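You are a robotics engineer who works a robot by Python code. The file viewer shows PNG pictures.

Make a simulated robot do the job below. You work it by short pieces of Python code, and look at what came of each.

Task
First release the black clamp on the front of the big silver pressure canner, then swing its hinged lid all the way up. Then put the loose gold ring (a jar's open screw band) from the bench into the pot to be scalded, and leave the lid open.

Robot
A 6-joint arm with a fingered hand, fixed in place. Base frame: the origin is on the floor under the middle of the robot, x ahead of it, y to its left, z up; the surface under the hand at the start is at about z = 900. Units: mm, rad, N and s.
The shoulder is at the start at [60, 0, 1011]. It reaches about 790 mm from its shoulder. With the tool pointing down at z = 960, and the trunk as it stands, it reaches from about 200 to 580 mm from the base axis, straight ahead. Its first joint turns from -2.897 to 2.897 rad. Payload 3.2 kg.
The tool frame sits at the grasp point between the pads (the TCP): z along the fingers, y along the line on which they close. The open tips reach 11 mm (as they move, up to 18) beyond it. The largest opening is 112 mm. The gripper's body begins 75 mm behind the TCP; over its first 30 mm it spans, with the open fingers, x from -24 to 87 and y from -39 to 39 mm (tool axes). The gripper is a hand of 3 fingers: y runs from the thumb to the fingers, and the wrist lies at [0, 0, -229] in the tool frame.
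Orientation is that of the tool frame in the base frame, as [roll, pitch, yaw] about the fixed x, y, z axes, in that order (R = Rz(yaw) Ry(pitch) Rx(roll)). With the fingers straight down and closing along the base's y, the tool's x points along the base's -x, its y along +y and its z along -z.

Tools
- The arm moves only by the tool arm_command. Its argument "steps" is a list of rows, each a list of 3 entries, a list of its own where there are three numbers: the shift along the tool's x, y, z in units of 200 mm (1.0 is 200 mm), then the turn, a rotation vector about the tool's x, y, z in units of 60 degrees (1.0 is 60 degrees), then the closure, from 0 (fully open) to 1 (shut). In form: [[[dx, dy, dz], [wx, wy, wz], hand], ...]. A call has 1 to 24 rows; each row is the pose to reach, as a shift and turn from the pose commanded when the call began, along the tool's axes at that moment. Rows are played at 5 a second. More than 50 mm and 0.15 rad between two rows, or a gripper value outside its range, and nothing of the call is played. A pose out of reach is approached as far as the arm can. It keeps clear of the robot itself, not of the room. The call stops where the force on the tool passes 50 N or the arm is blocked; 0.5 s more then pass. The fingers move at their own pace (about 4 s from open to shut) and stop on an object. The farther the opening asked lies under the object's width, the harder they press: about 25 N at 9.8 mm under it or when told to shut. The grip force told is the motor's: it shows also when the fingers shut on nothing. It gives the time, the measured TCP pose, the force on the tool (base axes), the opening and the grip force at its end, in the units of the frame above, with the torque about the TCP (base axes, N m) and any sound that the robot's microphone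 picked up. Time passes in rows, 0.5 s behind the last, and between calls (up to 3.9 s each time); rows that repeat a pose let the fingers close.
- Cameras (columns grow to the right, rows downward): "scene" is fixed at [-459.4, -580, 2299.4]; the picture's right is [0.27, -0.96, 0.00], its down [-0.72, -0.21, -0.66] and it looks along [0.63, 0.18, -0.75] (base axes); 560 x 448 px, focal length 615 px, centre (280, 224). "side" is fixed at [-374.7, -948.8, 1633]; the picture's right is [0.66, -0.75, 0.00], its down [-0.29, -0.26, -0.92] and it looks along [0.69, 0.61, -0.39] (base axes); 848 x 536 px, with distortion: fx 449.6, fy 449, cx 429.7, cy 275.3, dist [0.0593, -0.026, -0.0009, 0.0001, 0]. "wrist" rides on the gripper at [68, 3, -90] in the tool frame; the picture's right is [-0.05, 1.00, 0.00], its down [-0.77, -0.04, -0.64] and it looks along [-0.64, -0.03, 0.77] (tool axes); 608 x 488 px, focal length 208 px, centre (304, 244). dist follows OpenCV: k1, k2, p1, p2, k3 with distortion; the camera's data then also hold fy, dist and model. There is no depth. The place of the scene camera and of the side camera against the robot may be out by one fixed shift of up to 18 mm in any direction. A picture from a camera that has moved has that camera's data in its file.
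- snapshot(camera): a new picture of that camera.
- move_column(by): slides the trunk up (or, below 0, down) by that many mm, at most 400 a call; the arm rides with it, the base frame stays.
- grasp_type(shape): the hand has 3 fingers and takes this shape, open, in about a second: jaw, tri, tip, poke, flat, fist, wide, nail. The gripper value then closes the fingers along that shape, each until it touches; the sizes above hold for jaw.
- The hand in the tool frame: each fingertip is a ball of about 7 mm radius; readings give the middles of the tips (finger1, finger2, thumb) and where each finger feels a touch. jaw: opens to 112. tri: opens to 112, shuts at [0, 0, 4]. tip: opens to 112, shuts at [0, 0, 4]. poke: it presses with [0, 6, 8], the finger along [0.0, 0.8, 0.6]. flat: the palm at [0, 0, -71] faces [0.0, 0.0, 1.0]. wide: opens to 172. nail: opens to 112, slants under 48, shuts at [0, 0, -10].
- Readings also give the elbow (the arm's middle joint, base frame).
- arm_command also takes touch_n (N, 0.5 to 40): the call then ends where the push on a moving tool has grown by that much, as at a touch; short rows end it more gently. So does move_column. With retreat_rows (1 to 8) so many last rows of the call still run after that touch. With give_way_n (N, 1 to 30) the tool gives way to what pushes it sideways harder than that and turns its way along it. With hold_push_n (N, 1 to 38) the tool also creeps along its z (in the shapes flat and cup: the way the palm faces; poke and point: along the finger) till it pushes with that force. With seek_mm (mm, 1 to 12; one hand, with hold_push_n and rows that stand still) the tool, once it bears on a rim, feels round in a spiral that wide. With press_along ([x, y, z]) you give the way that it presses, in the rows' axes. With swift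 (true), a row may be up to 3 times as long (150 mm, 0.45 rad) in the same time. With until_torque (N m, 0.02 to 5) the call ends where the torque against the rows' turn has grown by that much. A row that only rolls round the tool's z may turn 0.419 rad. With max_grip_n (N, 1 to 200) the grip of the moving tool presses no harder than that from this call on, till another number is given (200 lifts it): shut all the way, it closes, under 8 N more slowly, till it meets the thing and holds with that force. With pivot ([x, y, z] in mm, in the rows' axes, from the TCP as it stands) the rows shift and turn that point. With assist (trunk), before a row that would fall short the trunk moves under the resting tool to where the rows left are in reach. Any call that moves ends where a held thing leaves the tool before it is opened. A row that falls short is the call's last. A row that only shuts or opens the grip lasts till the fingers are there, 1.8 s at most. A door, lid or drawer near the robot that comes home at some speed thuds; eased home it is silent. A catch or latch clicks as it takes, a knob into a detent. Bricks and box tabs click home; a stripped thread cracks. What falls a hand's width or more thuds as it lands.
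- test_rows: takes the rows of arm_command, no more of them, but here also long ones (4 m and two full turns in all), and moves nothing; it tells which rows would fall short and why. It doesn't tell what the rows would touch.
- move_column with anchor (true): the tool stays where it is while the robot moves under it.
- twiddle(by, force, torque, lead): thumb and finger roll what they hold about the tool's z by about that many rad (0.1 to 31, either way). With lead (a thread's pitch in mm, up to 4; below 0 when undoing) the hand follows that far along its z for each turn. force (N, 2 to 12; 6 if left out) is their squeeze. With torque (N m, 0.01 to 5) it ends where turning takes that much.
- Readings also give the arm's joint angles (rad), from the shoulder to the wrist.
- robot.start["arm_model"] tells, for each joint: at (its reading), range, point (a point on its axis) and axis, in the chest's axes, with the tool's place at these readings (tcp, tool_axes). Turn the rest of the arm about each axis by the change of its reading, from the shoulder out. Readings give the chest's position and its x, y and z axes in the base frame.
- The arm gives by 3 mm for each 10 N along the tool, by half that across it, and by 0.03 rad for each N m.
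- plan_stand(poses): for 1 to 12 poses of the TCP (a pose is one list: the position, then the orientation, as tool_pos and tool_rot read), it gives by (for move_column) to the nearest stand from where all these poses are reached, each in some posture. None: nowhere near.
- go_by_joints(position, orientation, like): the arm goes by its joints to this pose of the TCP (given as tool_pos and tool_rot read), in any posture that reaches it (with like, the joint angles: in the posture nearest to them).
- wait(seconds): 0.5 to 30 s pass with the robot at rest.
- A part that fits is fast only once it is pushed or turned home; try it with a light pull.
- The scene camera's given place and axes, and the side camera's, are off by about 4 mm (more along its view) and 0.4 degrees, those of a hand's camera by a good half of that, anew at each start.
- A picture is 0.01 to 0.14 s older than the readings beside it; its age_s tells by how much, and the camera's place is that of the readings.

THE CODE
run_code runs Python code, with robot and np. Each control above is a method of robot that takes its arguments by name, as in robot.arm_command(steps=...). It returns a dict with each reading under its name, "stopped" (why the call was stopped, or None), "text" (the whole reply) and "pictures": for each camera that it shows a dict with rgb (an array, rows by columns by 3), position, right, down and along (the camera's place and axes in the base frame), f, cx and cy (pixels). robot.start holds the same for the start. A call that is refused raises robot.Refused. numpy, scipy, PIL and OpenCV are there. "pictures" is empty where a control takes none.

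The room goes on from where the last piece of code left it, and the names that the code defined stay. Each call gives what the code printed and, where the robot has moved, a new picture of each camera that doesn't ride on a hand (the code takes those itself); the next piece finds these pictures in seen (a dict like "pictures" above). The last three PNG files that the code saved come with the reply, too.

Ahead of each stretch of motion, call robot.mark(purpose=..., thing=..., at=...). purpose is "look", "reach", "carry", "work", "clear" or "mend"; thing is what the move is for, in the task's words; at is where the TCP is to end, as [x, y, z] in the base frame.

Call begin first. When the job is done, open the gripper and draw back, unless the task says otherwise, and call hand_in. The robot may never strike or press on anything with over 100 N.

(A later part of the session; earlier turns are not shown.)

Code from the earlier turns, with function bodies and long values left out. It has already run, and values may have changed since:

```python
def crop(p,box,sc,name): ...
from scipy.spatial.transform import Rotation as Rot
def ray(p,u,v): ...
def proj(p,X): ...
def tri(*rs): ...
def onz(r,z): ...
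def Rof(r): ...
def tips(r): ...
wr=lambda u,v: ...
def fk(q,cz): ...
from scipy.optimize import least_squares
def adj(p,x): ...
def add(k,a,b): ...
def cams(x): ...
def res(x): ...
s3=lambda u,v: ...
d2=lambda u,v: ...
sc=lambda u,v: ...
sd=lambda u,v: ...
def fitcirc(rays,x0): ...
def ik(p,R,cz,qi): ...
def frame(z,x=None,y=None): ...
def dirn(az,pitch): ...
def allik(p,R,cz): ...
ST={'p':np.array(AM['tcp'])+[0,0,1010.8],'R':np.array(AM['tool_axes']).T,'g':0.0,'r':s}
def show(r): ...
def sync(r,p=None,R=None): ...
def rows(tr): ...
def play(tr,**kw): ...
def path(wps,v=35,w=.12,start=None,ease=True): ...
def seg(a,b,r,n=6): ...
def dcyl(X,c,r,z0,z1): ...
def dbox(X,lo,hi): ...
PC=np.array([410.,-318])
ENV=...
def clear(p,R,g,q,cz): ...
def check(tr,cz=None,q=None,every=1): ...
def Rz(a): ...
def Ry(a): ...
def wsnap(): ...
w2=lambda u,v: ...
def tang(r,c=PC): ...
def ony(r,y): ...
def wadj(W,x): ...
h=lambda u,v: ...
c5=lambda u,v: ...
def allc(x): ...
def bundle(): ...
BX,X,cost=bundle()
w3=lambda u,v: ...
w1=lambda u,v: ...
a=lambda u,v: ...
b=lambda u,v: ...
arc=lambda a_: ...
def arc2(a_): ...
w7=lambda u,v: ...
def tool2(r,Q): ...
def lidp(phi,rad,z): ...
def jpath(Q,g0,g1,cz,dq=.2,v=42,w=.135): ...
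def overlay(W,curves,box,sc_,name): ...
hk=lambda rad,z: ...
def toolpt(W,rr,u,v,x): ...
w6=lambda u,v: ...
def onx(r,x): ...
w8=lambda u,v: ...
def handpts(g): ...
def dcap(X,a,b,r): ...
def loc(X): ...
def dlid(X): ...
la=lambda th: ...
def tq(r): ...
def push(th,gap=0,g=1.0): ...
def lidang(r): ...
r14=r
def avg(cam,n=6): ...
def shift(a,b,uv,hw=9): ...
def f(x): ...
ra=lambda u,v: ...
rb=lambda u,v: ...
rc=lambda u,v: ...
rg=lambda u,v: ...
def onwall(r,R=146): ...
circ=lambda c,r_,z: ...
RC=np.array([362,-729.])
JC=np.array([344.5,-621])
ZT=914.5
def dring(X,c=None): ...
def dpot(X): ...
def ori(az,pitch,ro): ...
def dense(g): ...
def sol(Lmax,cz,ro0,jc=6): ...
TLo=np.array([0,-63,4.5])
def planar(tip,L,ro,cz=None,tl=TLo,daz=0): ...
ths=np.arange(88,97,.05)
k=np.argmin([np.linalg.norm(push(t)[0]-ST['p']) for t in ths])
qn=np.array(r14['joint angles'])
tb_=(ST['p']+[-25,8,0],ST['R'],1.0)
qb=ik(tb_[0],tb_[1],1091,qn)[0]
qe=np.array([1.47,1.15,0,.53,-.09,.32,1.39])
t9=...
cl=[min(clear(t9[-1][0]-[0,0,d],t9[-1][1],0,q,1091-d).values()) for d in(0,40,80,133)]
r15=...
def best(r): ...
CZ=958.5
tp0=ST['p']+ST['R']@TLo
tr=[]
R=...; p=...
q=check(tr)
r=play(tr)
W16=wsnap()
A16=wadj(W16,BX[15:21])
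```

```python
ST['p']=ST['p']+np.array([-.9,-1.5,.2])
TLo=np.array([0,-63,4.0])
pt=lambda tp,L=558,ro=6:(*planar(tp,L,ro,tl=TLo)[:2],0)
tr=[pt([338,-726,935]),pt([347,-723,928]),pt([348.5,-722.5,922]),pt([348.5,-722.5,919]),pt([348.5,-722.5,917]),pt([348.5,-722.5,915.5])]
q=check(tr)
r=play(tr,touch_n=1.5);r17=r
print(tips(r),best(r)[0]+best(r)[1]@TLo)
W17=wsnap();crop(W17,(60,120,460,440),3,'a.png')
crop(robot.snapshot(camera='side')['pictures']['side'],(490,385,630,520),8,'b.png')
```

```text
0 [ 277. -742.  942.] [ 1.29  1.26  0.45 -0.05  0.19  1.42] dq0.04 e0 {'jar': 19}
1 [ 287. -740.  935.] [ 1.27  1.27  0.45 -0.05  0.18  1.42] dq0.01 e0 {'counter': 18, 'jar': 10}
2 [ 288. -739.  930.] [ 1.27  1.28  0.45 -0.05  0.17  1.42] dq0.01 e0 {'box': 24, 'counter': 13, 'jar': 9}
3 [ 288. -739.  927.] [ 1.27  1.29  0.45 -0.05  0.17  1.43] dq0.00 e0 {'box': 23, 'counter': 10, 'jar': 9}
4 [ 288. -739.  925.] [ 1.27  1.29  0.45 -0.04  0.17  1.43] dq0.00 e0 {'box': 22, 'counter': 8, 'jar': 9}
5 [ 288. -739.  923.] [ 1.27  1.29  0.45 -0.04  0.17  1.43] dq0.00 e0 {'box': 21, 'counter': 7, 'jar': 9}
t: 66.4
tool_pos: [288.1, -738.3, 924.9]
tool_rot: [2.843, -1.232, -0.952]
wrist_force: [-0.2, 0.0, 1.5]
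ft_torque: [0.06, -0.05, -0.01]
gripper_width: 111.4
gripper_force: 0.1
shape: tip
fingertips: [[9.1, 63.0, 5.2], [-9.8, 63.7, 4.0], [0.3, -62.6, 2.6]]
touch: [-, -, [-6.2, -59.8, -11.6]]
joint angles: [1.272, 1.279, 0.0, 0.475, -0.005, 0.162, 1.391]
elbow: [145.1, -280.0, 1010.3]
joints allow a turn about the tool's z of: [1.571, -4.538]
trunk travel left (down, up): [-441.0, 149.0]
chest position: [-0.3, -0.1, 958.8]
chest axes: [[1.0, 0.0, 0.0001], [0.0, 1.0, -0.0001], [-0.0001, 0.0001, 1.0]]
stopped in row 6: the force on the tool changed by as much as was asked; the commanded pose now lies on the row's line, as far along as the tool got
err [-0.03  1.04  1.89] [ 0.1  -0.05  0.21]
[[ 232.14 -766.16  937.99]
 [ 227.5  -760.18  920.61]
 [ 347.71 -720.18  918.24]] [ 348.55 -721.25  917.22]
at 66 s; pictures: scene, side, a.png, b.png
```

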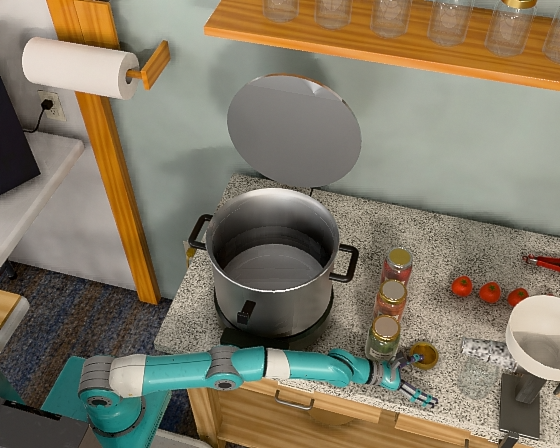

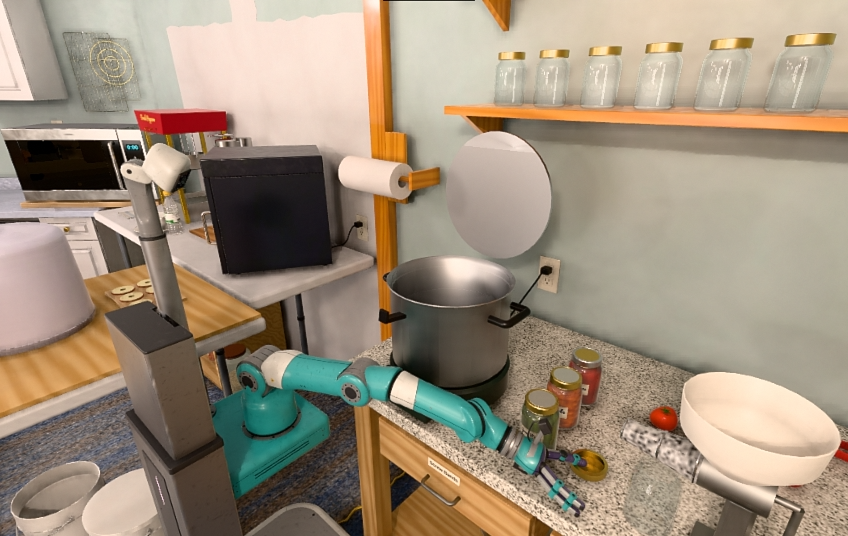

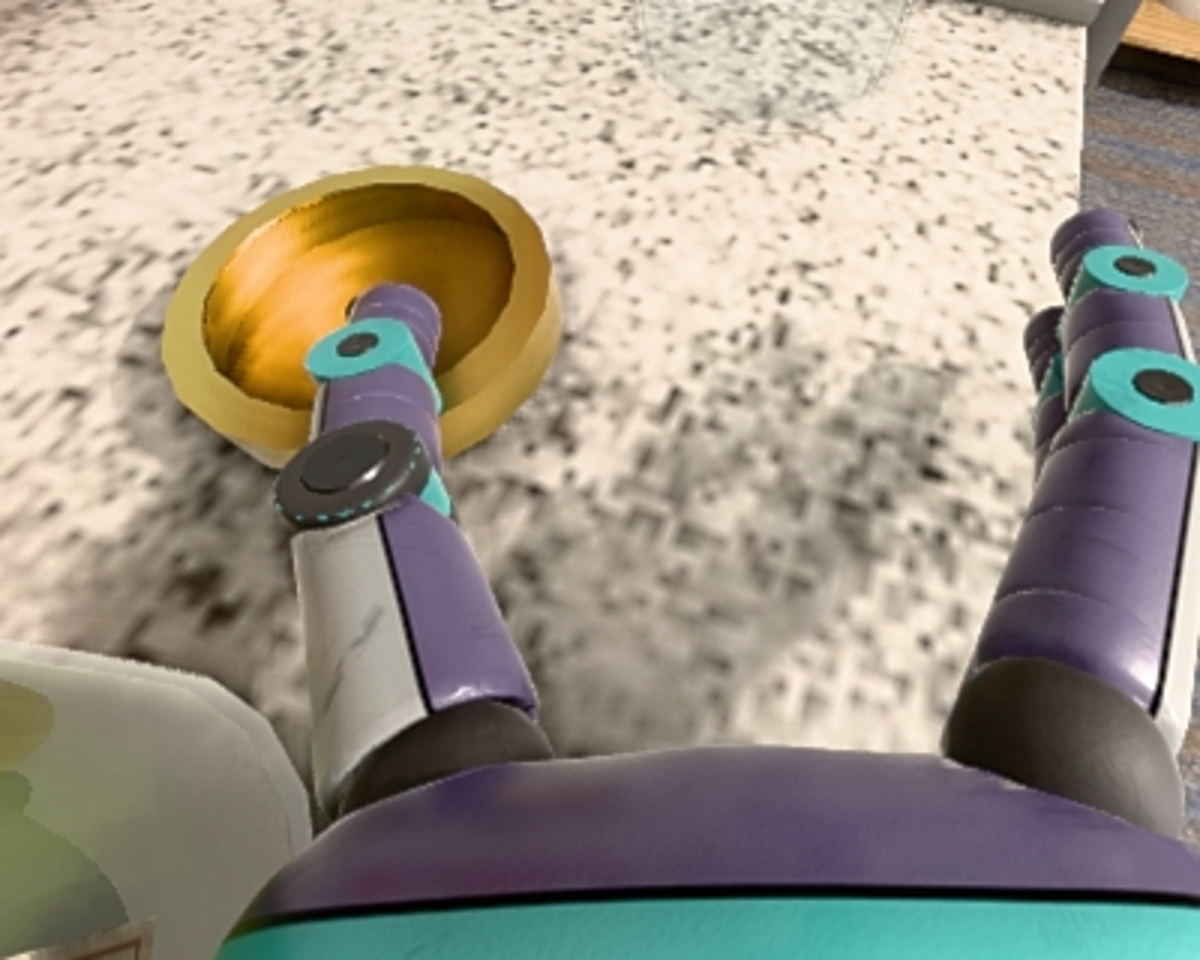

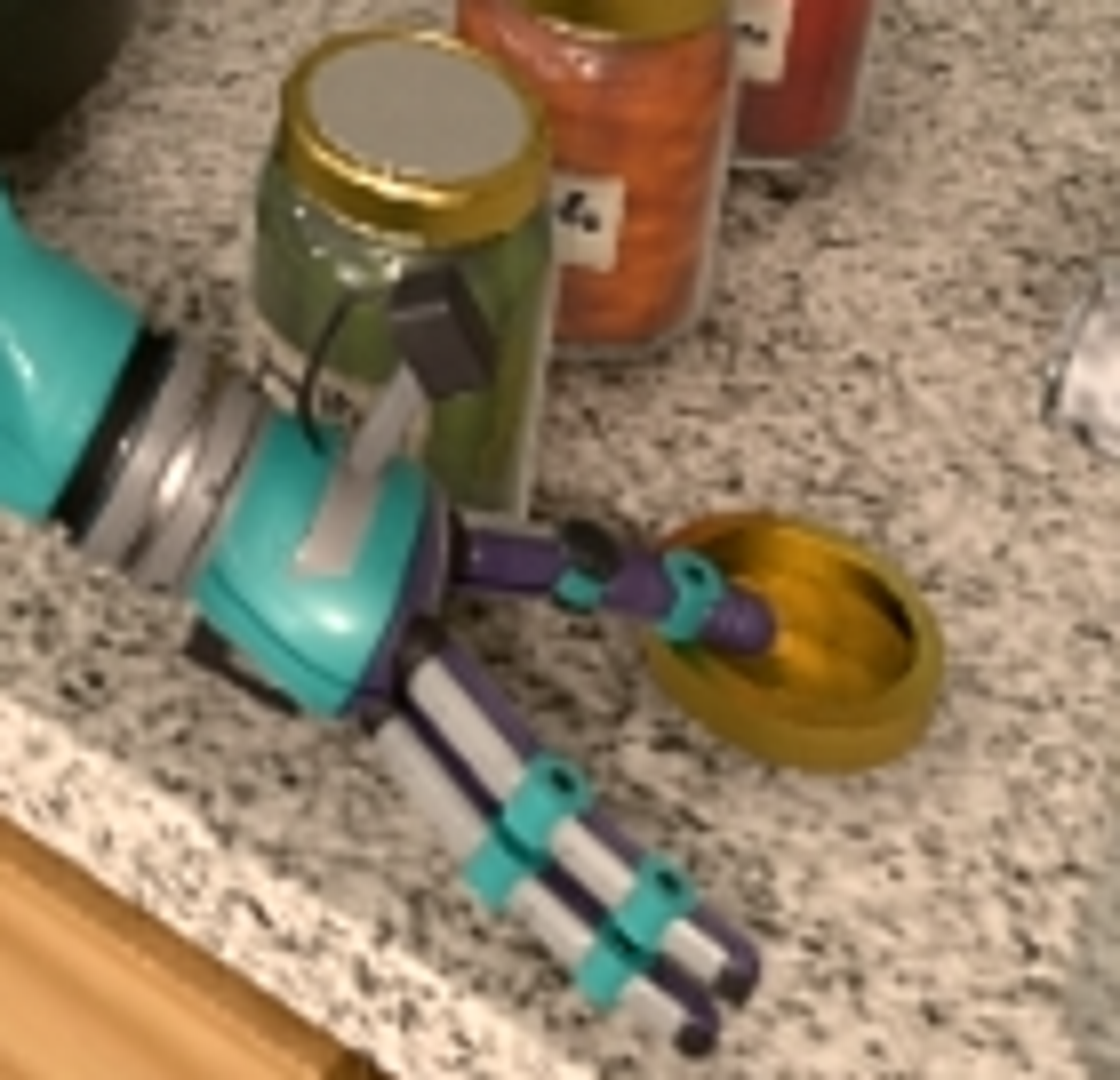

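```python
ST['p'],ST['R']=pt([348.5,-722,916.8])[:2]
e0=np.array([348.5,-722,917.]);e1=np.array([250,-709,916.])
tr=[pt(e0+(e1-e0)*u,558-3*u) for u in(.03,.09,.17,.27,.38,.49,.6,.71,.81,.9,.965,1)]
robot.mark(purpose='work',thing='gold ring (slide it into reach)',at=list(tr[-1][0]))
q=check(tr,every=3)
r=play(tr);r18=r
print(tips(r),best(r)[0]+best(r)[1]@TLo)
W18=wsnap();crop(W18,(60,120,460,440),3,'a.png')
crop(robot.snapshot(camera='side')['pictures']['side'],(470,395,620,536),8,'b.png')
```

```text
0 [ 285. -738.  925.] [ 1.27  1.28  0.46 -0.05  0.2   1.42] dq0.05 e0 {'counter': 10, 'jar': 11}
3 [ 261. -734.  924.] [ 1.3   1.23  0.48 -0.09  0.33  1.38] dq0.05 e0 {'counter': 11}
6 [ 228. -728.  924.] [ 1.34  1.19  0.51 -0.12  0.47  1.35] dq0.04 e0 {'counter': 11}
9 [ 198. -723.  924.] [ 1.38  1.15  0.53 -0.15  0.57  1.32] dq0.03 e0 {'counter': 11}
11 [ 188. -721.  924.] [ 1.39  1.14  0.54 -0.15  0.6   1.31] dq0.01 e0 {'counter': 10}
t: 69.1
tool_pos: [188.8, -720.2, 923.9]
tool_rot: [2.989, -0.949, -1.209]
wrist_force: [0.3, -0.2, -0.8]
ft_torque: [0.03, 0.03, -0.02]
gripper_width: 111.4
gripper_force: 0.0
shape: tip
fingertips: [[9.1, 63.0, 5.2], [-9.8, 63.7, 4.0], [0.4, -64.3, 2.3]]
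joint angles: [1.393, 1.124, 0.0, 0.578, -0.143, 0.564, 1.318]
elbow: [111.5, -278.2, 1056.4]
joints allow a turn about the tool's z of: [1.571, -4.363]
trunk travel left (down, up): [-441.0, 149.0]
chest position: [-0.3, -0.2, 958.8]
chest axes: [[1.0, 0.0, 0.0001], [0.0, 1.0, 0.0], [-0.0001, 0.0, 1.0]]
err [0.38 0.38 0.22] [-0.56  0.08  0.04]
[[ 130.42 -744.1   933.88]
 [ 125.68 -733.01  919.27]
 [ 251.46 -707.21  917.21]] [ 250.54 -708.3   915.5 ]
at 69 s; pictures: scene, side, a.png, b.png
```

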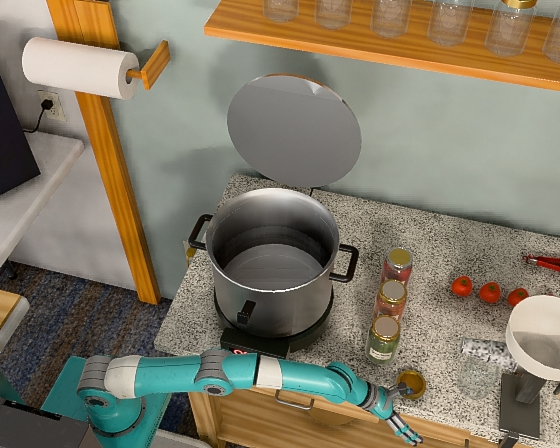

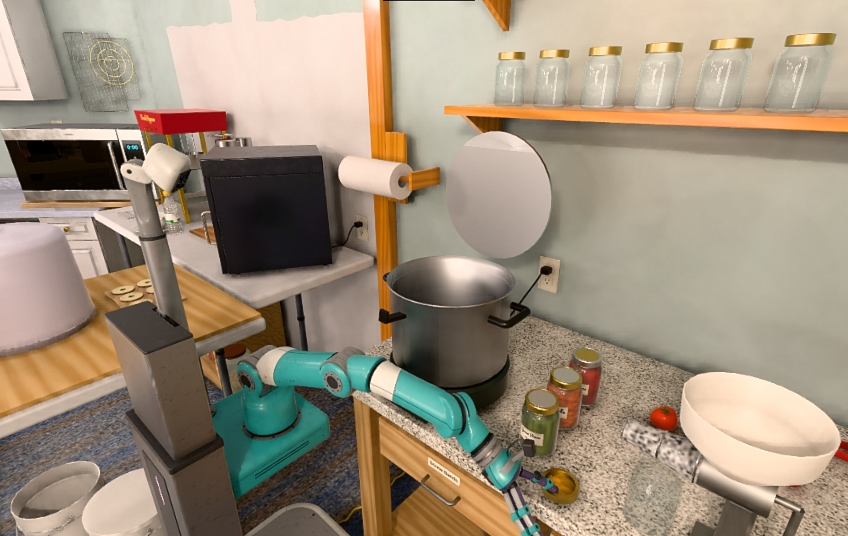

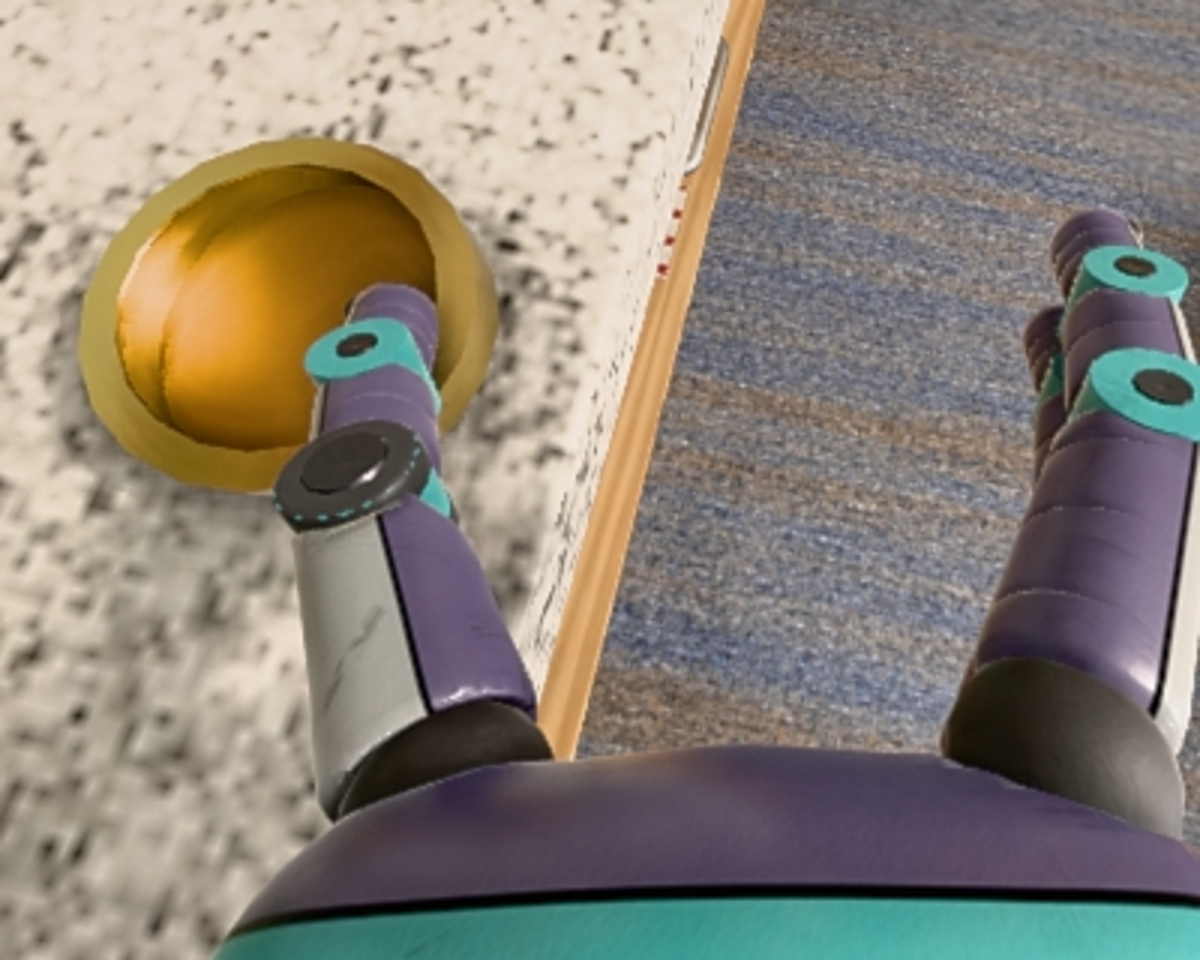

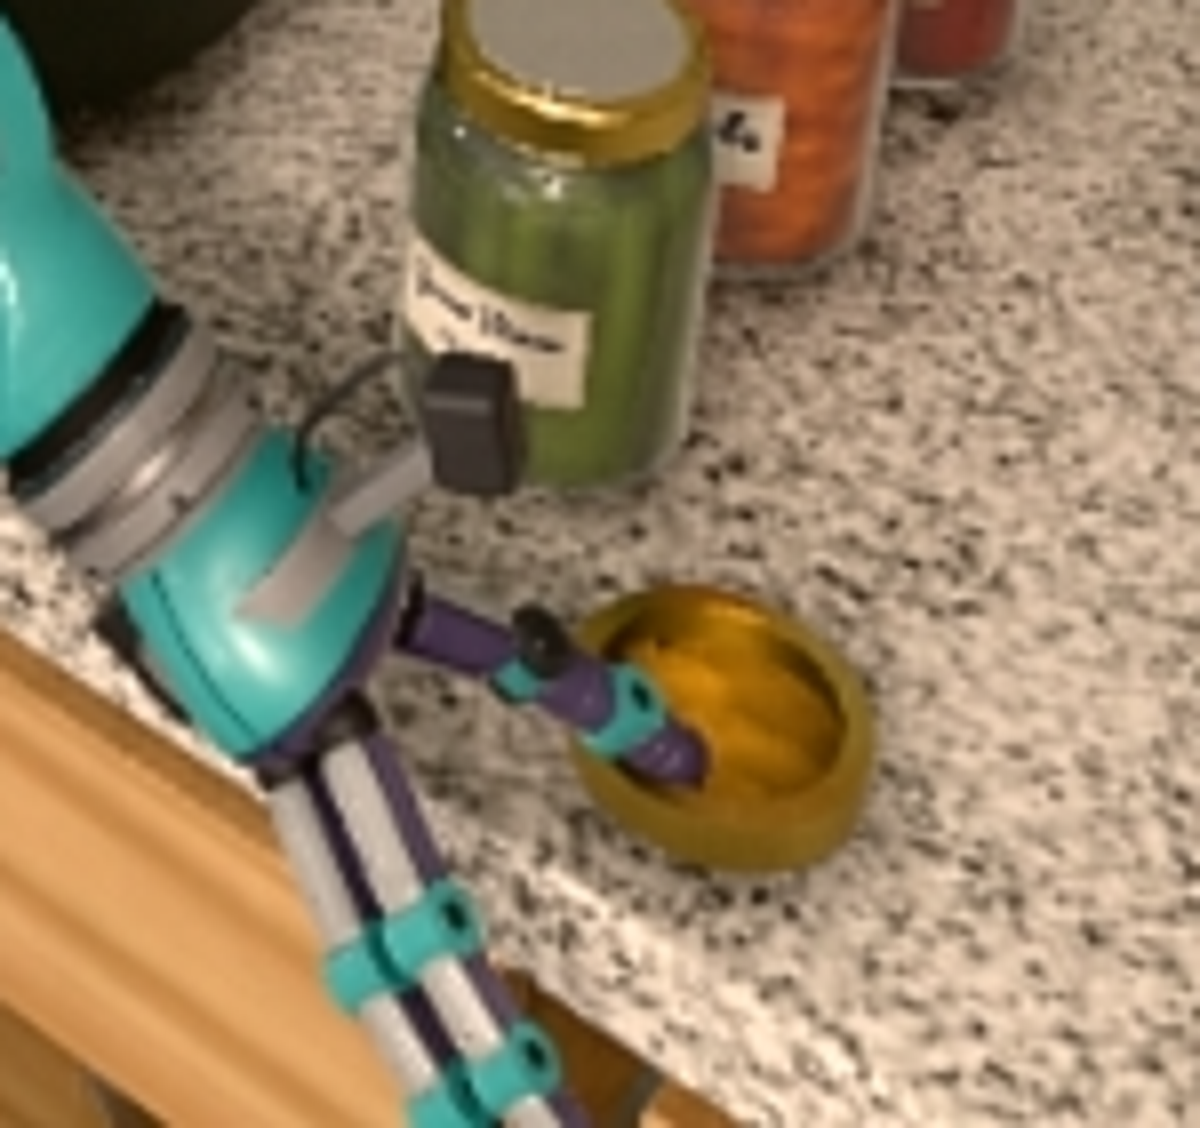

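```python
A18=wadj(W18,BX[15:21]);f18=lambda u,v:ray(A18,60+u/3-.5,120+v/3-.5)
def fit2(rays,z):
    Q=np.array([onz(r_,z)[:2] for r_ in rays]);o=least_squares(lambda x:np.linalg.norm(Q-x[:2],axis=1)-x[2],[*Q.mean(0),30]);return o.x
ci=fit2([f18(*p) for p in[(117,320),(150,243),(215,186),(300,165),(385,190),(432,255),(135,395),(210,446),(290,447)]],915.5)
co=fit2([f18(*p) for p in[(80,340),(110,240),(190,170),(300,137),(390,155),(100,430),(170,480),(250,491)]],913.5)
print(ci,co)
RC=(ci[:2]+co[:2])/2+[-.3,-.3]
pg,Rg2,x=planar([RC[0]+.5,RC[1]-1.2,907.3],556.5,6.7,tl=np.array([-5,0,3.8]),daz=7);print(pg,x)
p0,Rn=ST['p'],ST['R']
tg=path([(p0+[2,0,17],Rn,.03),(pg+[-12,-3,27],Rg2,.17),(pg+[0,0,20],Rg2,.19)],v=22)
tg2=[(pg+[0,0,d],Rg2,.19) for d in(14,8,3,0)]
q=check(tg+tg2)
for p,R,g in tg+tg2:
    H=dense(g);print(round((dring(p+H[:,:3]@R.T)-H[:,3]).min(),1),end=' ')
print(robot.test_rows(steps=rows(tg+tg2))['text'])
```

```text
[ 273.88 -709.23   28.77] [ 275.   -709.37   36.37]
[ 274.99 -710.12  913.53] [-74.96  32.84]
0 [ 189. -721.  937.] [ 1.39  1.15  0.47 -0.17  0.67  1.3 ] dq0.11 e0 {'counter': 24}
1 [ 197. -720.  941.] [ 1.39  1.15  0.46 -0.11  0.67  1.22] dq0.08 e0 {}
2 [ 218. -718.  941.] [ 1.37  1.16  0.45 -0.05  0.66  1.14] dq0.08 e0 {}
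3 [ 244. -716.  941.] [ 1.35  1.2   0.38 -0.    0.68  1.08] dq0.07 e0 {}
4 [ 266. -712.  940.] [1.32 1.24 0.31 0.02 0.71 1.03] dq0.08 e0 {'jar': 14}
5 [ 275. -710.  934.] [1.31 1.21 0.39 0.03 0.65 1.06] dq0.08 e0 {'counter': 21, 'jar': 6}
6 [ 275. -710.  928.] [1.31 1.2  0.43 0.05 0.61 1.05] dq0.04 e0 {'counter': 15, 'jar': 6}
7 [ 275. -710.  922.] [1.31 1.2  0.47 0.07 0.57 1.05] dq0.03 e0 {'counter': 9, 'jar': 6}
8 [ 275. -710.  917.] [1.31 1.19 0.49 0.09 0.55 1.05] dq0.02 e0 {'counter': 4, 'jar': 6}
9 [ 275. -710.  914.] [1.31 1.19 0.5  0.09 0.54 1.04] dq0.01 e0 {'counter': 1, 'jar': 6}
7.9 13.5 20.4 11.6 12.7 13.6 11.0 9.9 8.5 7.7 every row is in reach
fingertips at the last pose, as now bent (base frame): [[224.0, -745.0, 925.0], [217.0, -736.0, 908.0], [334.0, -685.0, 905.0]]
at 69 s; pictures: scene, side
```

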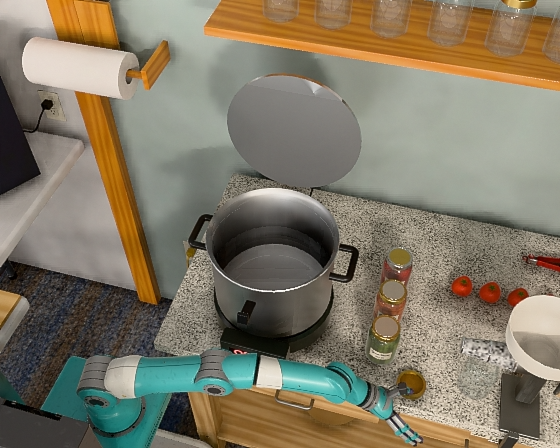

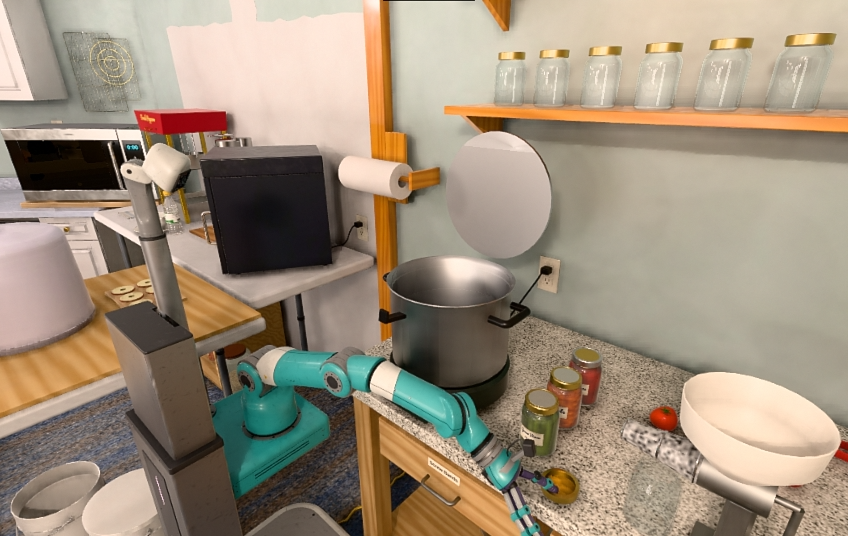

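```python
pg,Rg2,x=planar([RC[0]+.4,RC[1]-.8,907.6],554,6.7,tl=np.array([-5,-3,3.8]),daz=13);print(pg,x)
tg=path([(p0+[2,0,16],Rn,.03),(pg+[-14,-4,25],Rg2,.17),(pg+[0,0,14],Rg2,.19)],v=22)
tg2=[(pg+[0,0,d],Rg2,.19) for d in(8,3,0)]
q=check(tg+tg2)
cr=[]
for p,R,g in tg+tg2:
    H=dense(g);cr.append(round((dring(p+H[:,:3]@R.T)-H[:,3]).min(),1))
print(cr)
if min(cr)>3 and clear(pg,Rg2,.19,q,CZ)['jar']>=9:
    robot.mark(purpose='reach',thing='gold ring',at=list(pg))
    r=play(tg+tg2);r19=r;print(tips(r))
    W19=wsnap();crop(W19,(100,120,500,440),3,'a.png')
    crop(robot.snapshot(camera='side')['pictures']['side'],(470,395,620,536),8,'b.png')
```

```text
[ 272.15 -710.97  914.11] [-76.8   30.79]
0 [ 189. -721.  936.] [ 1.39  1.15  0.47 -0.17  0.67  1.3 ] dq0.11 e0 {'counter': 23}
1 [ 198. -720.  940.] [ 1.4   1.14  0.5  -0.06  0.63  1.18] dq0.12 e0 {}
2 [ 220. -719.  940.] [1.39 1.14 0.5  0.08 0.6  1.03] dq0.15 e0 {}
3 [ 245. -717.  939.] [1.37 1.17 0.46 0.2  0.61 0.88] dq0.14 e0 {}
4 [ 265. -713.  936.] [1.35 1.19 0.45 0.27 0.6  0.8 ] dq0.08 e0 {'counter': 23, 'jar': 18}
5 [ 272. -711.  928.] [1.34 1.17 0.52 0.3  0.55 0.8 ] dq0.06 e0 {'counter': 15, 'jar': 10}
6 [ 272. -711.  922.] [1.34 1.17 0.54 0.33 0.52 0.78] dq0.03 e0 {'counter': 9, 'jar': 10}
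7 [ 272. -711.  917.] [1.34 1.17 0.55 0.35 0.5  0.77] dq0.02 e0 {'counter': 4, 'jar': 10}
8 [ 272. -711.  914.] [1.34 1.17 0.56 0.36 0.49 0.76] dq0.01 e0 {'counter': 1, 'jar': 10}
[np.float64(7.6), np.float64(12.8), np.float64(18.6), np.float64(10.3), np.float64(8.5), np.float64(8.4), np.float64(7.0), np.float64(6.8), np.float64(6.8)]
t: 71.2
tool_pos: [272.3, -710.7, 913.5]
tool_rot: [2.948, -1.025, -0.886]
wrist_force: [0.0, -0.7, 1.7]
ft_torque: [0.04, -0.14, 0.0]
gripper_width: 88.9
gripper_force: 0.0
shape: tip
fingertips: [[9.7, 52.5, 3.8], [-9.8, 50.6, 5.5], [0.1, -52.8, 3.0]]
touch: [-, -, [-4.2, -58.4, 9.8]]
joint angles: [1.34, 1.168, 0.0, 0.578, 0.377, 0.485, 0.749]
elbow: [124.7, -280.2, 1045.4]
joints allow a turn about the tool's z of: [2.269, -3.665]
trunk travel left (down, up): [-441.0, 149.0]
chest position: [-0.4, -0.1, 958.9]
chest axes: [[1.0, 0.0, 0.0002], [0.0, 1.0, -0.0002], [-0.0002, 0.0002, 1.0]]
err [ 0.15  0.27 -0.61] [-0.14 -0.1   0.1 ]
[[ 231.57 -743.43  925.1 ]
 [ 227.46 -735.96  907.38]
 [ 319.1  -687.01  906.78]]
at 71 s; pictures: scene, side, a.png, b.png
```

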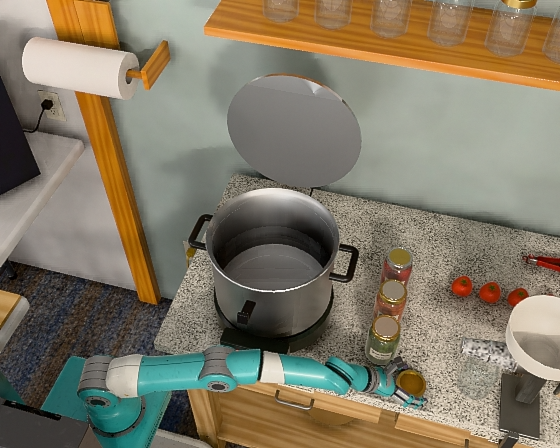

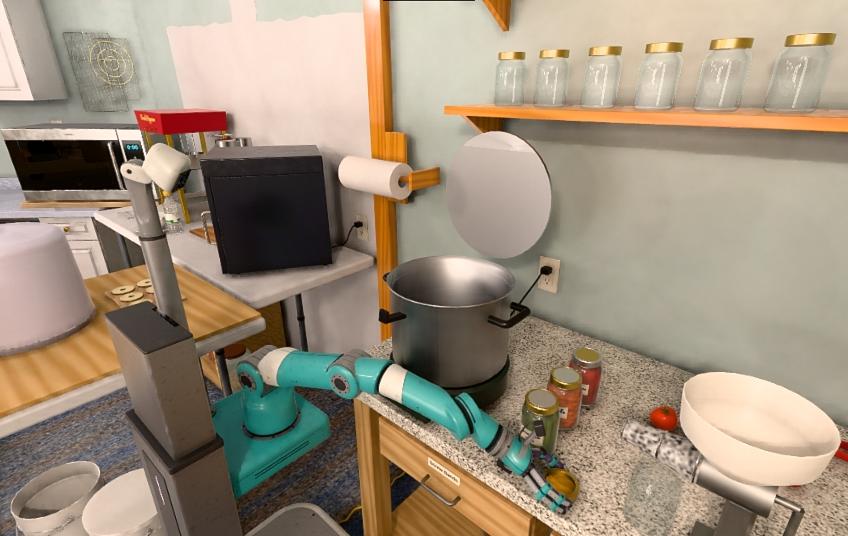

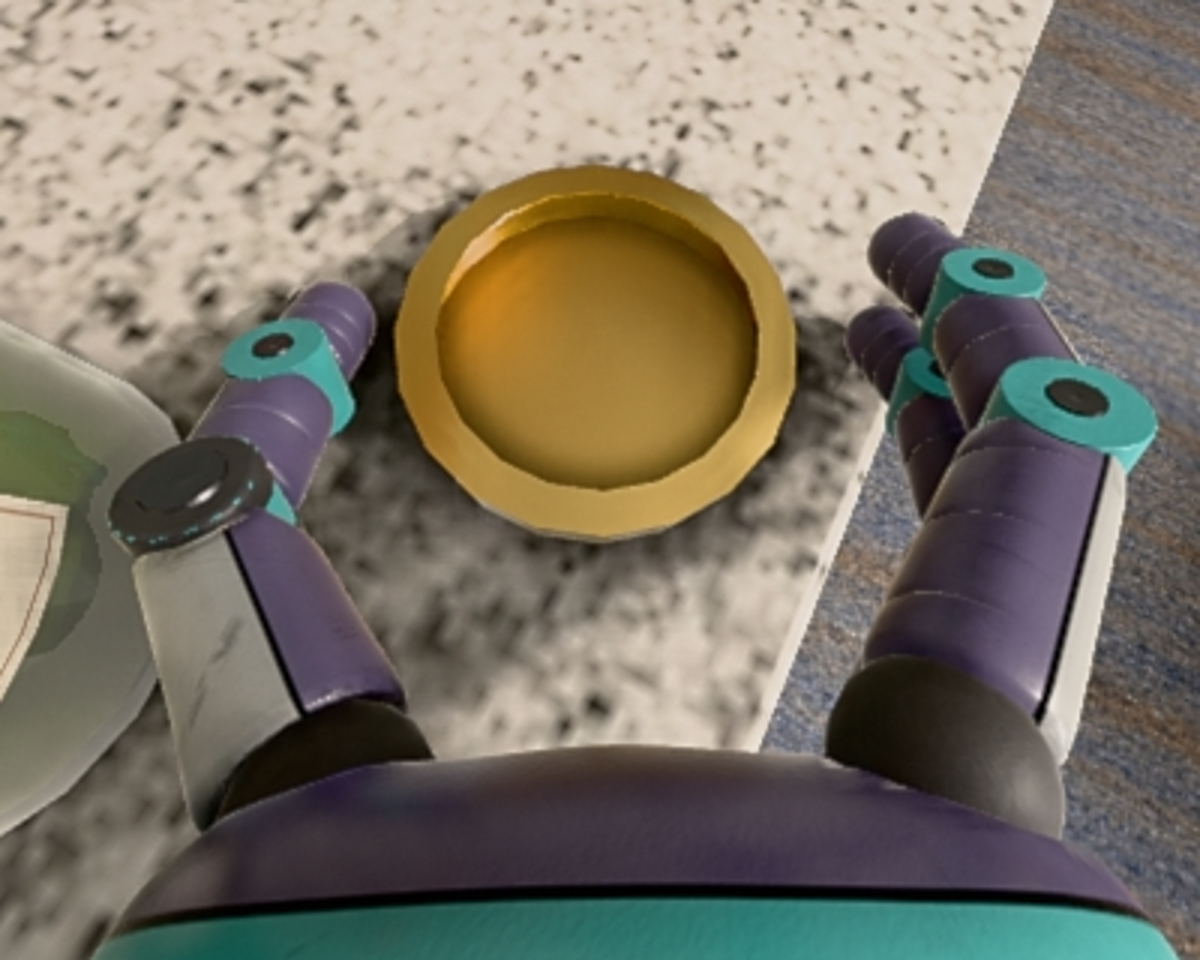

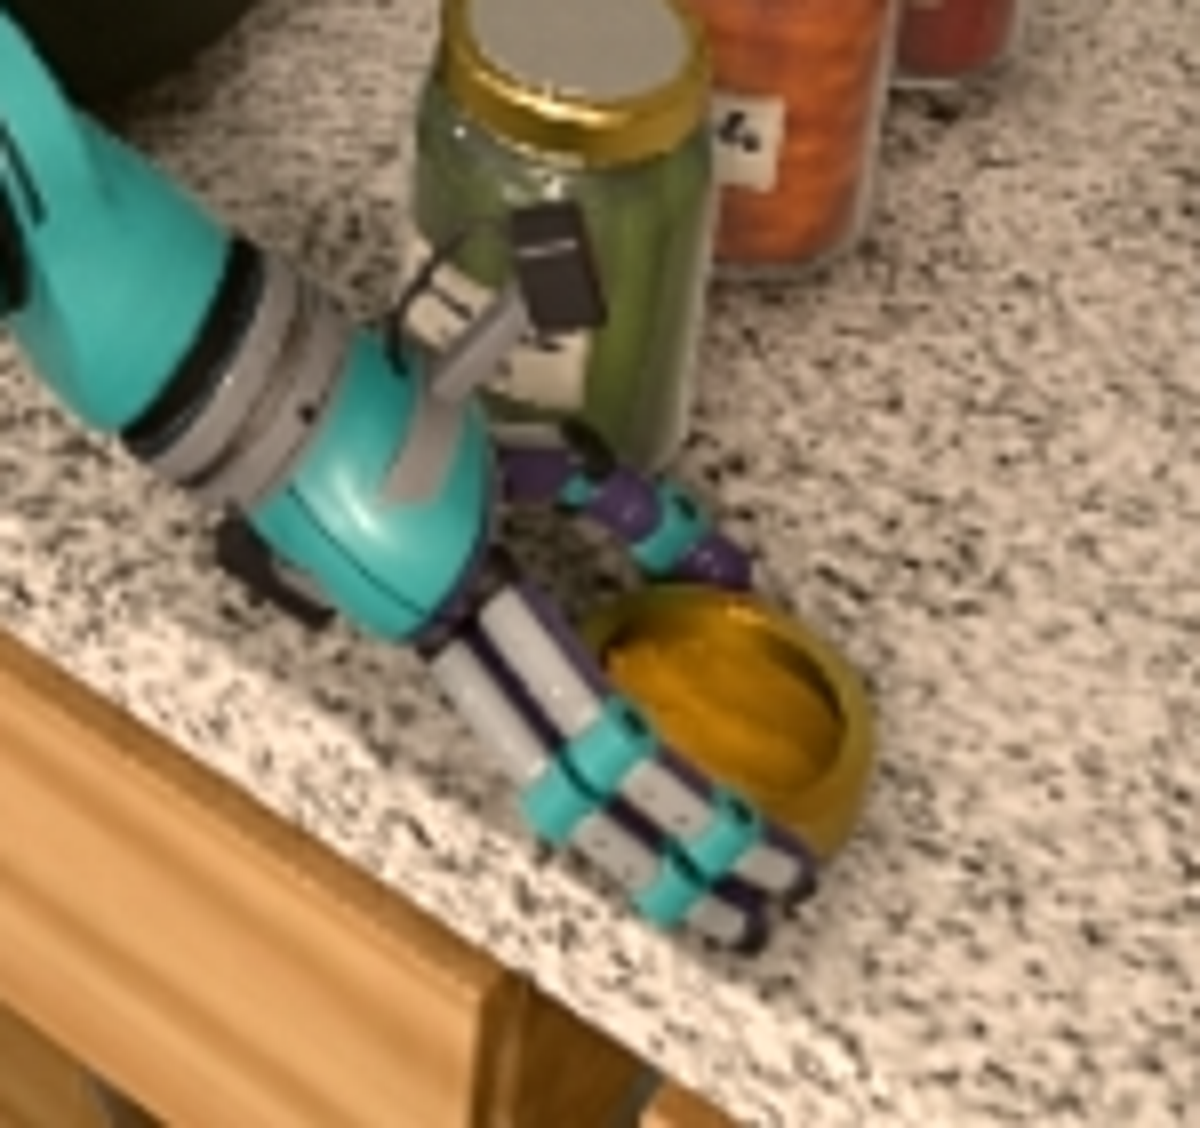

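```python
pg=pg+[0,0,.8]
r=play([(pg,Rg2,.19),(pg,Rg2,.5)],max_grip_n=10);r20=r;print(tips(r))
W20=wsnap();crop(W20,(100,120,500,440),3,'a.png')
crop(robot.snapshot(camera='side')['pictures']['side'],(470,395,620,536),8,'b.png')
```

```text
t: 72.7
tool_pos: [272.2, -710.4, 914.6]
tool_rot: [2.947, -1.024, -0.886]
wrist_force: [0.9, 0.5, 0.7]
ft_torque: [-0.03, 0.02, -0.01]
gripper_width: 60.5
gripper_force: 9.5
shape: tip
fingertips: [[10.4, 26.5, 2.8], [-10.4, 41.8, 4.1], [-0.1, -39.8, 4.5]]
touch: [-, [-9.5, 37.5, 4.5], [-0.4, -35.2, -2.2]]
joint angles: [1.34, 1.168, 0.0, 0.578, 0.375, 0.485, 0.749]
elbow: [124.7, -280.2, 1045.4]
joints allow a turn about the tool's z of: [2.269, -3.665]
trunk travel left (down, up): [-441.0, 149.0]
chest position: [-0.3, -0.1, 958.8]
chest axes: [[1.0, 0.0, 0.0001], [0.0, 1.0, -0.0001], [-0.0001, 0.0001, 1.0]]
err [ 0.05  0.57 -0.31] [-0.11 -0.04  0.05]
[[ 253.78 -729.8   924.72]
 [ 234.21 -729.97  907.83]
 [ 308.28 -694.22  908.22]]
at 73 s; pictures: scene, side, a.png, b.png
```

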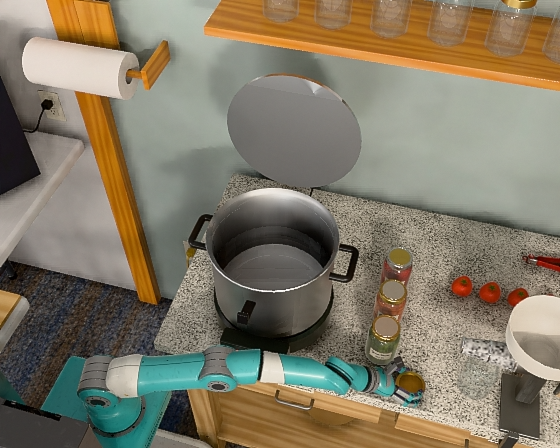

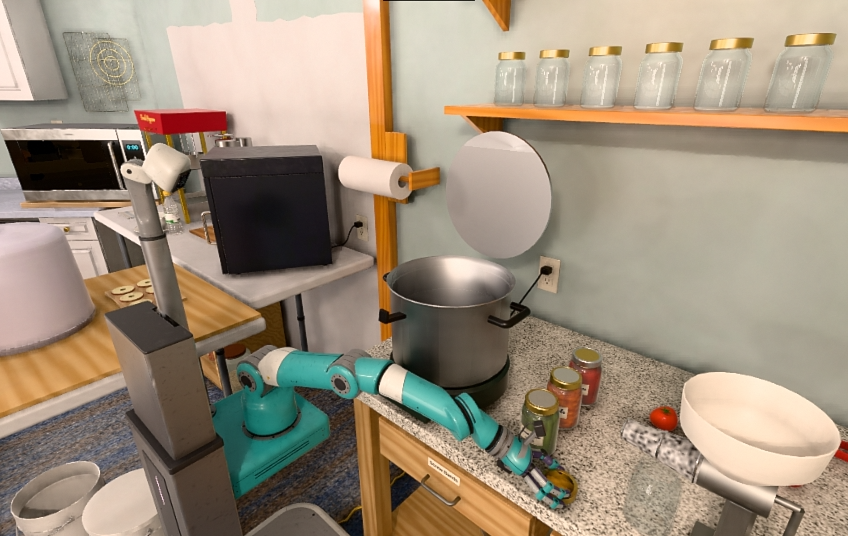

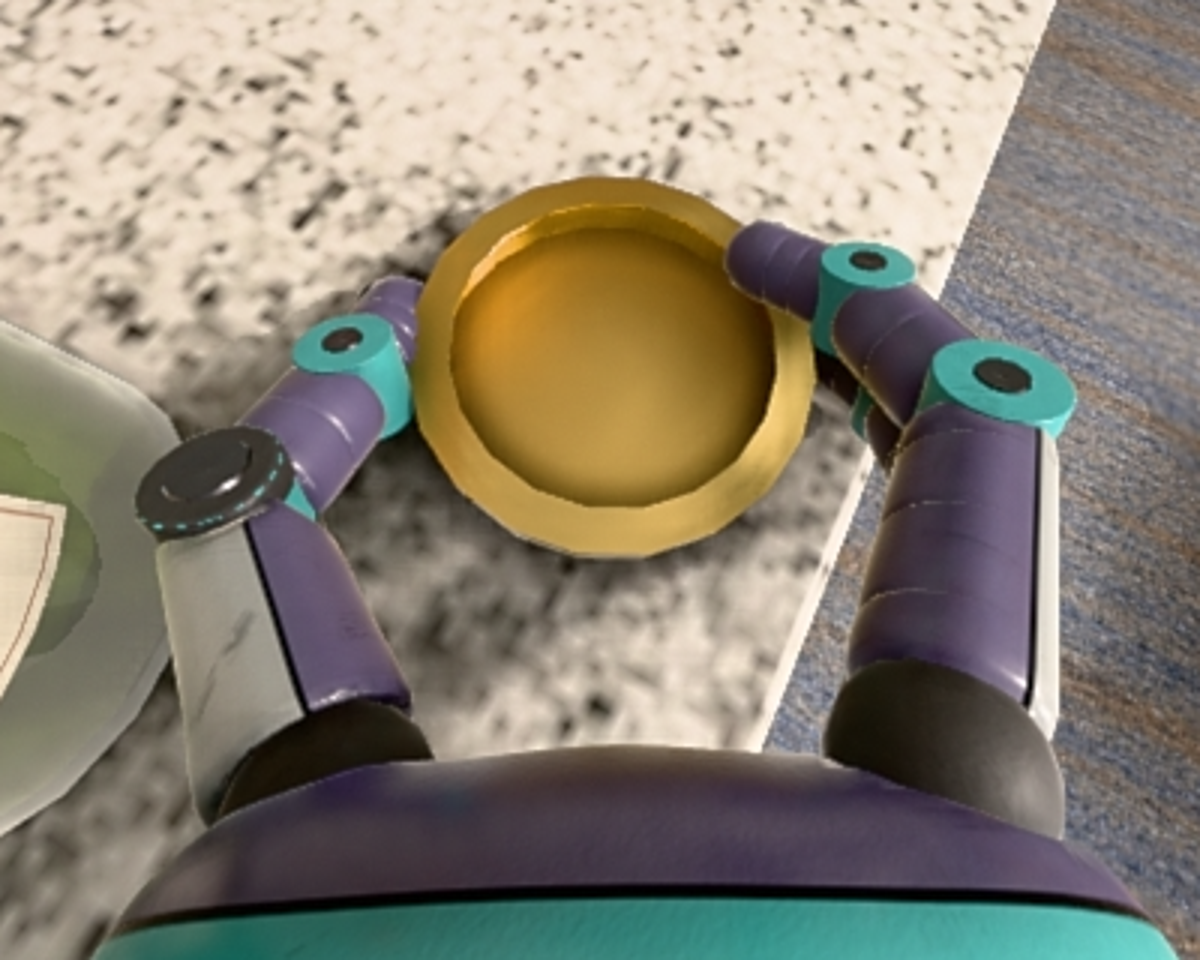

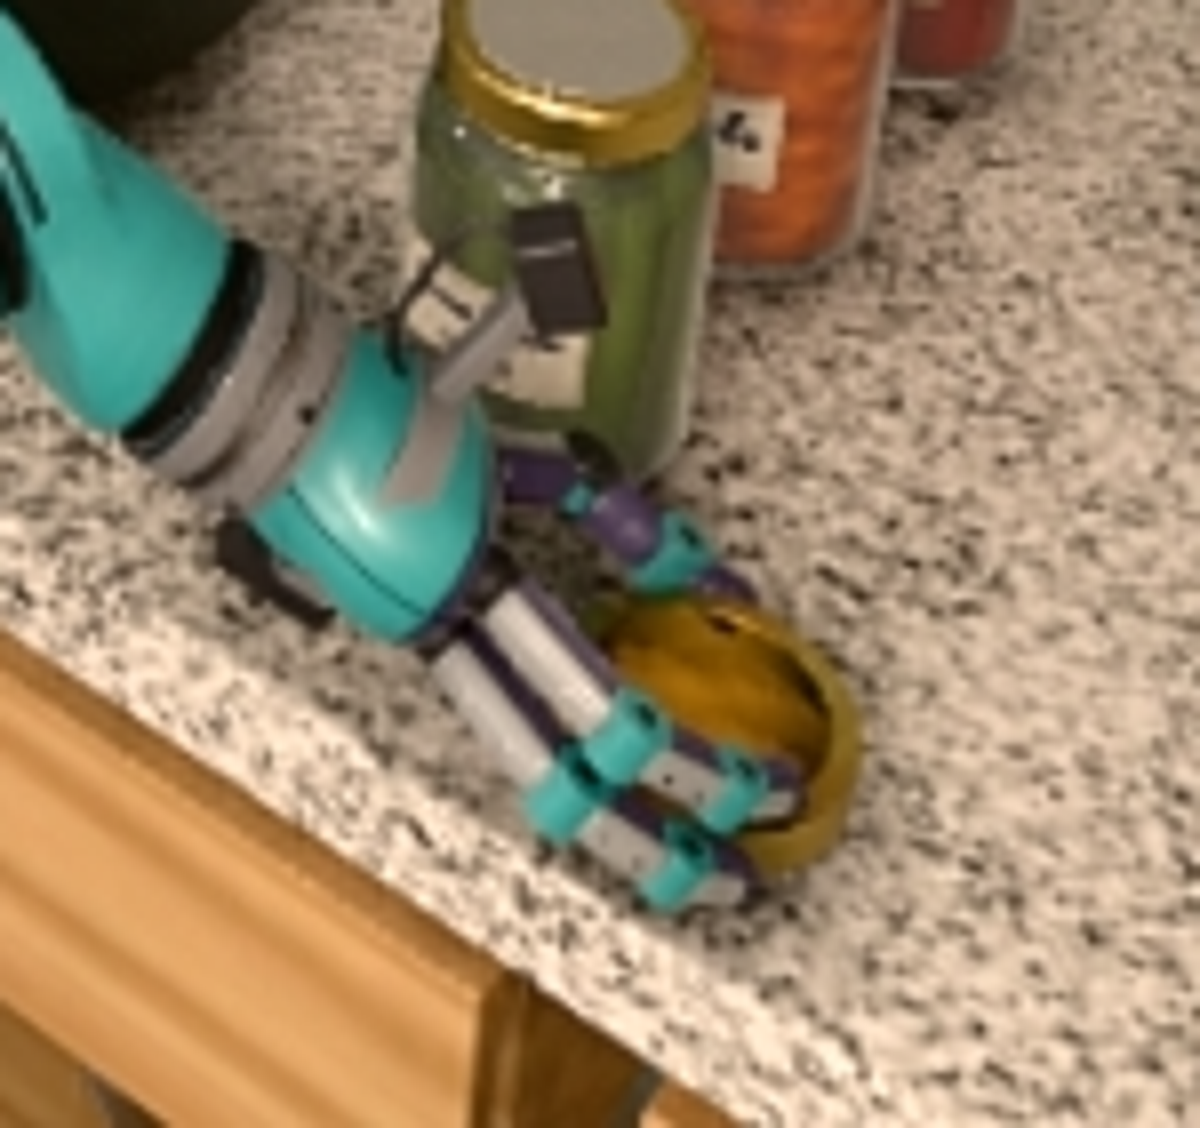

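```python
RG=np.array([Rg2.T@(np.array(x)-pg) for z in(901,912) for x in circ([271,-709],33,z)[::3]])
def clear(p,R,g,q,cz):
    H=np.r_[handpts(min(g,.4)),np.c_[RG,3+0*RG[:,0]]];X_=np.c_[p+H[:,:3]@R.T,H[:,3]]
    J=fk(q,cz)[2];A=np.array(seg(J[1],J[3],52,9)+seg(J[3],J[4],48,4)+seg(J[4],J[5],42,9))
    X_=np.r_[X_,A];return {k:round(float((f(X_[:,:3])-X_[:,3]).min())) for k,f in ENV.items()}
pA,RA,x=planar([250,-680,965],551,6.7,tl=np.zeros(3),daz=41);print(pA,x)
tA=path([(pg+[-1,4,16],Rg2,.5),(pA,RA,.5)],v=12,w=.08)
q=check(tA)
print([min(clear(pA+[0,0,d],RA,.5,q,CZ+d).values()) for d in(0,35,70,105,140)])
Rp=ori(-42,64,5);pp=np.r_[PC+dirn(-42,0)[:2]*40,1012]
tB=path([([275,-600,1215],ori(-45,42,6),.5),([345,-470,1275],ori(-44,56,6),.5),([395,-335,1245],ori(-42,64,5),.5),([415,-328,1160],Rp,.5),(pp+[0,0,25],Rp,.5)],start=(pA+[0,0,140],RA,.5),v=34)
q=check(tB+[(pp,Rp,.5)],cz=CZ+140,q=q);print(len(tB))
```

```text
[ 250. -680.  965.] [-85.29  27.15]
0 [ 272. -710.  921.] [1.34 1.16 0.57 0.35 0.5  0.77] dq0.03 e0 {'counter': 5, 'jar': 9}
1 [ 271. -707.  931.] [1.34 1.13 0.6  0.36 0.51 0.76] dq0.03 e0 {'counter': 16, 'jar': 8}
2 [ 269. -703.  940.] [1.37 1.11 0.61 0.51 0.56 0.54] dq0.22 e0 {'counter': 24, 'jar': 11}
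3 [ 265. -698.  949.] [1.4  1.09 0.62 0.63 0.64 0.35] dq0.19 e0 {'jar': 16}
4 [ 260. -691.  956.] [1.44 1.08 0.63 0.71 0.73 0.19] dq0.16 e0 {'jar': 21}
5 [ 254. -684.  962.] [1.47 1.08 0.63 0.76 0.83 0.05] dq0.14 e0 {}
6 [ 250. -680.  965.] [ 1.49  1.07  0.63  0.78  0.88 -0.02] dq0.06 e0 {}
[26, 26, 27, 37, 43]
0 [ 251. -672. 1121.] [1.48 1.03 0.63 0.69 0.91 0.06] dq0.09 e0 {}
1 [ 256. -655. 1151.] [1.46 0.96 0.62 0.52 1.   0.2 ] dq0.17 e0 {}
2 [ 262. -636. 1179.] [1.43 0.9  0.57 0.35 1.11 0.32] dq0.17 e0 {}
3 [ 269. -615. 1202.] [1.4  0.87 0.5  0.19 1.24 0.41] dq0.16 e0 {}
4 [ 278. -593. 1220.] [1.36 0.85 0.43 0.06 1.38 0.47] dq0.14 e0 {}
5 [ 290. -569. 1238.] [ 1.32  0.82  0.37 -0.06  1.51  0.5 ] dq0.13 e0 {}
6 [ 306. -542. 1254.] [ 1.26  0.84  0.24 -0.19  1.69  0.52] dq0.18 e1 {}
7 [ 322. -514. 1266.] [ 1.2   0.79  0.24 -0.29  1.78  0.55] dq0.10 e2 {}
8 [ 338. -485. 1274.] [ 1.14  0.76  0.24 -0.39  1.87  0.56] dq0.10 e2 {}
9 [ 351. -455. 1275.] [ 1.07  0.64  0.46 -0.4   1.8   0.63] dq0.22 e0 {}
10 [ 363. -418. 1271.] [ 1.    0.48  0.74 -0.37  1.66  0.74] dq0.29 e0 {}
11 [ 375. -380. 1265.] [ 0.92  0.37  0.93 -0.39  1.59  0.84] dq0.18 e0 {}
12 [ 386. -350. 1256.] [ 0.84  0.31  1.04 -0.41  1.55  0.92] dq0.11 e0 {}
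13 [ 395. -335. 1245.] [ 0.8   0.31  1.08 -0.43  1.55  0.96] dq0.04 e0 {}
14 [ 403. -331. 1221.] [ 0.78  0.3   1.19 -0.38  1.42  1.03] dq0.13 e0 {}
15 [ 410. -329. 1183.] [ 0.76  0.29  1.35 -0.33  1.24  1.11] dq0.18 e0 {}
16 [ 417. -328. 1149.] [ 0.74  0.31  1.45 -0.29  1.09  1.18] dq0.15 e0 {}
17 [ 424. -331. 1117.] [ 0.74  0.34  1.52 -0.25  0.96  1.22] dq0.13 e0 {}
18 [ 431. -336. 1085.] [ 0.74  0.4   1.57 -0.22  0.85  1.26] dq0.11 e0 {}
19 [ 437. -343. 1053.] [ 0.74  0.46  1.59 -0.19  0.74  1.28] dq0.10 e0 {}
20 [ 440. -348. 1037.] [ 0.74  0.5   1.59 -0.17  0.7   1.29] dq0.05 e0 {}
21 [ 440. -348. 1012.] [ 0.74  0.53  1.63 -0.15  0.6   1.31] dq0.09 e0 {'pot': 1, 'base': 13}
21
at 73 s; pictures: none, as the robot has not moved
```

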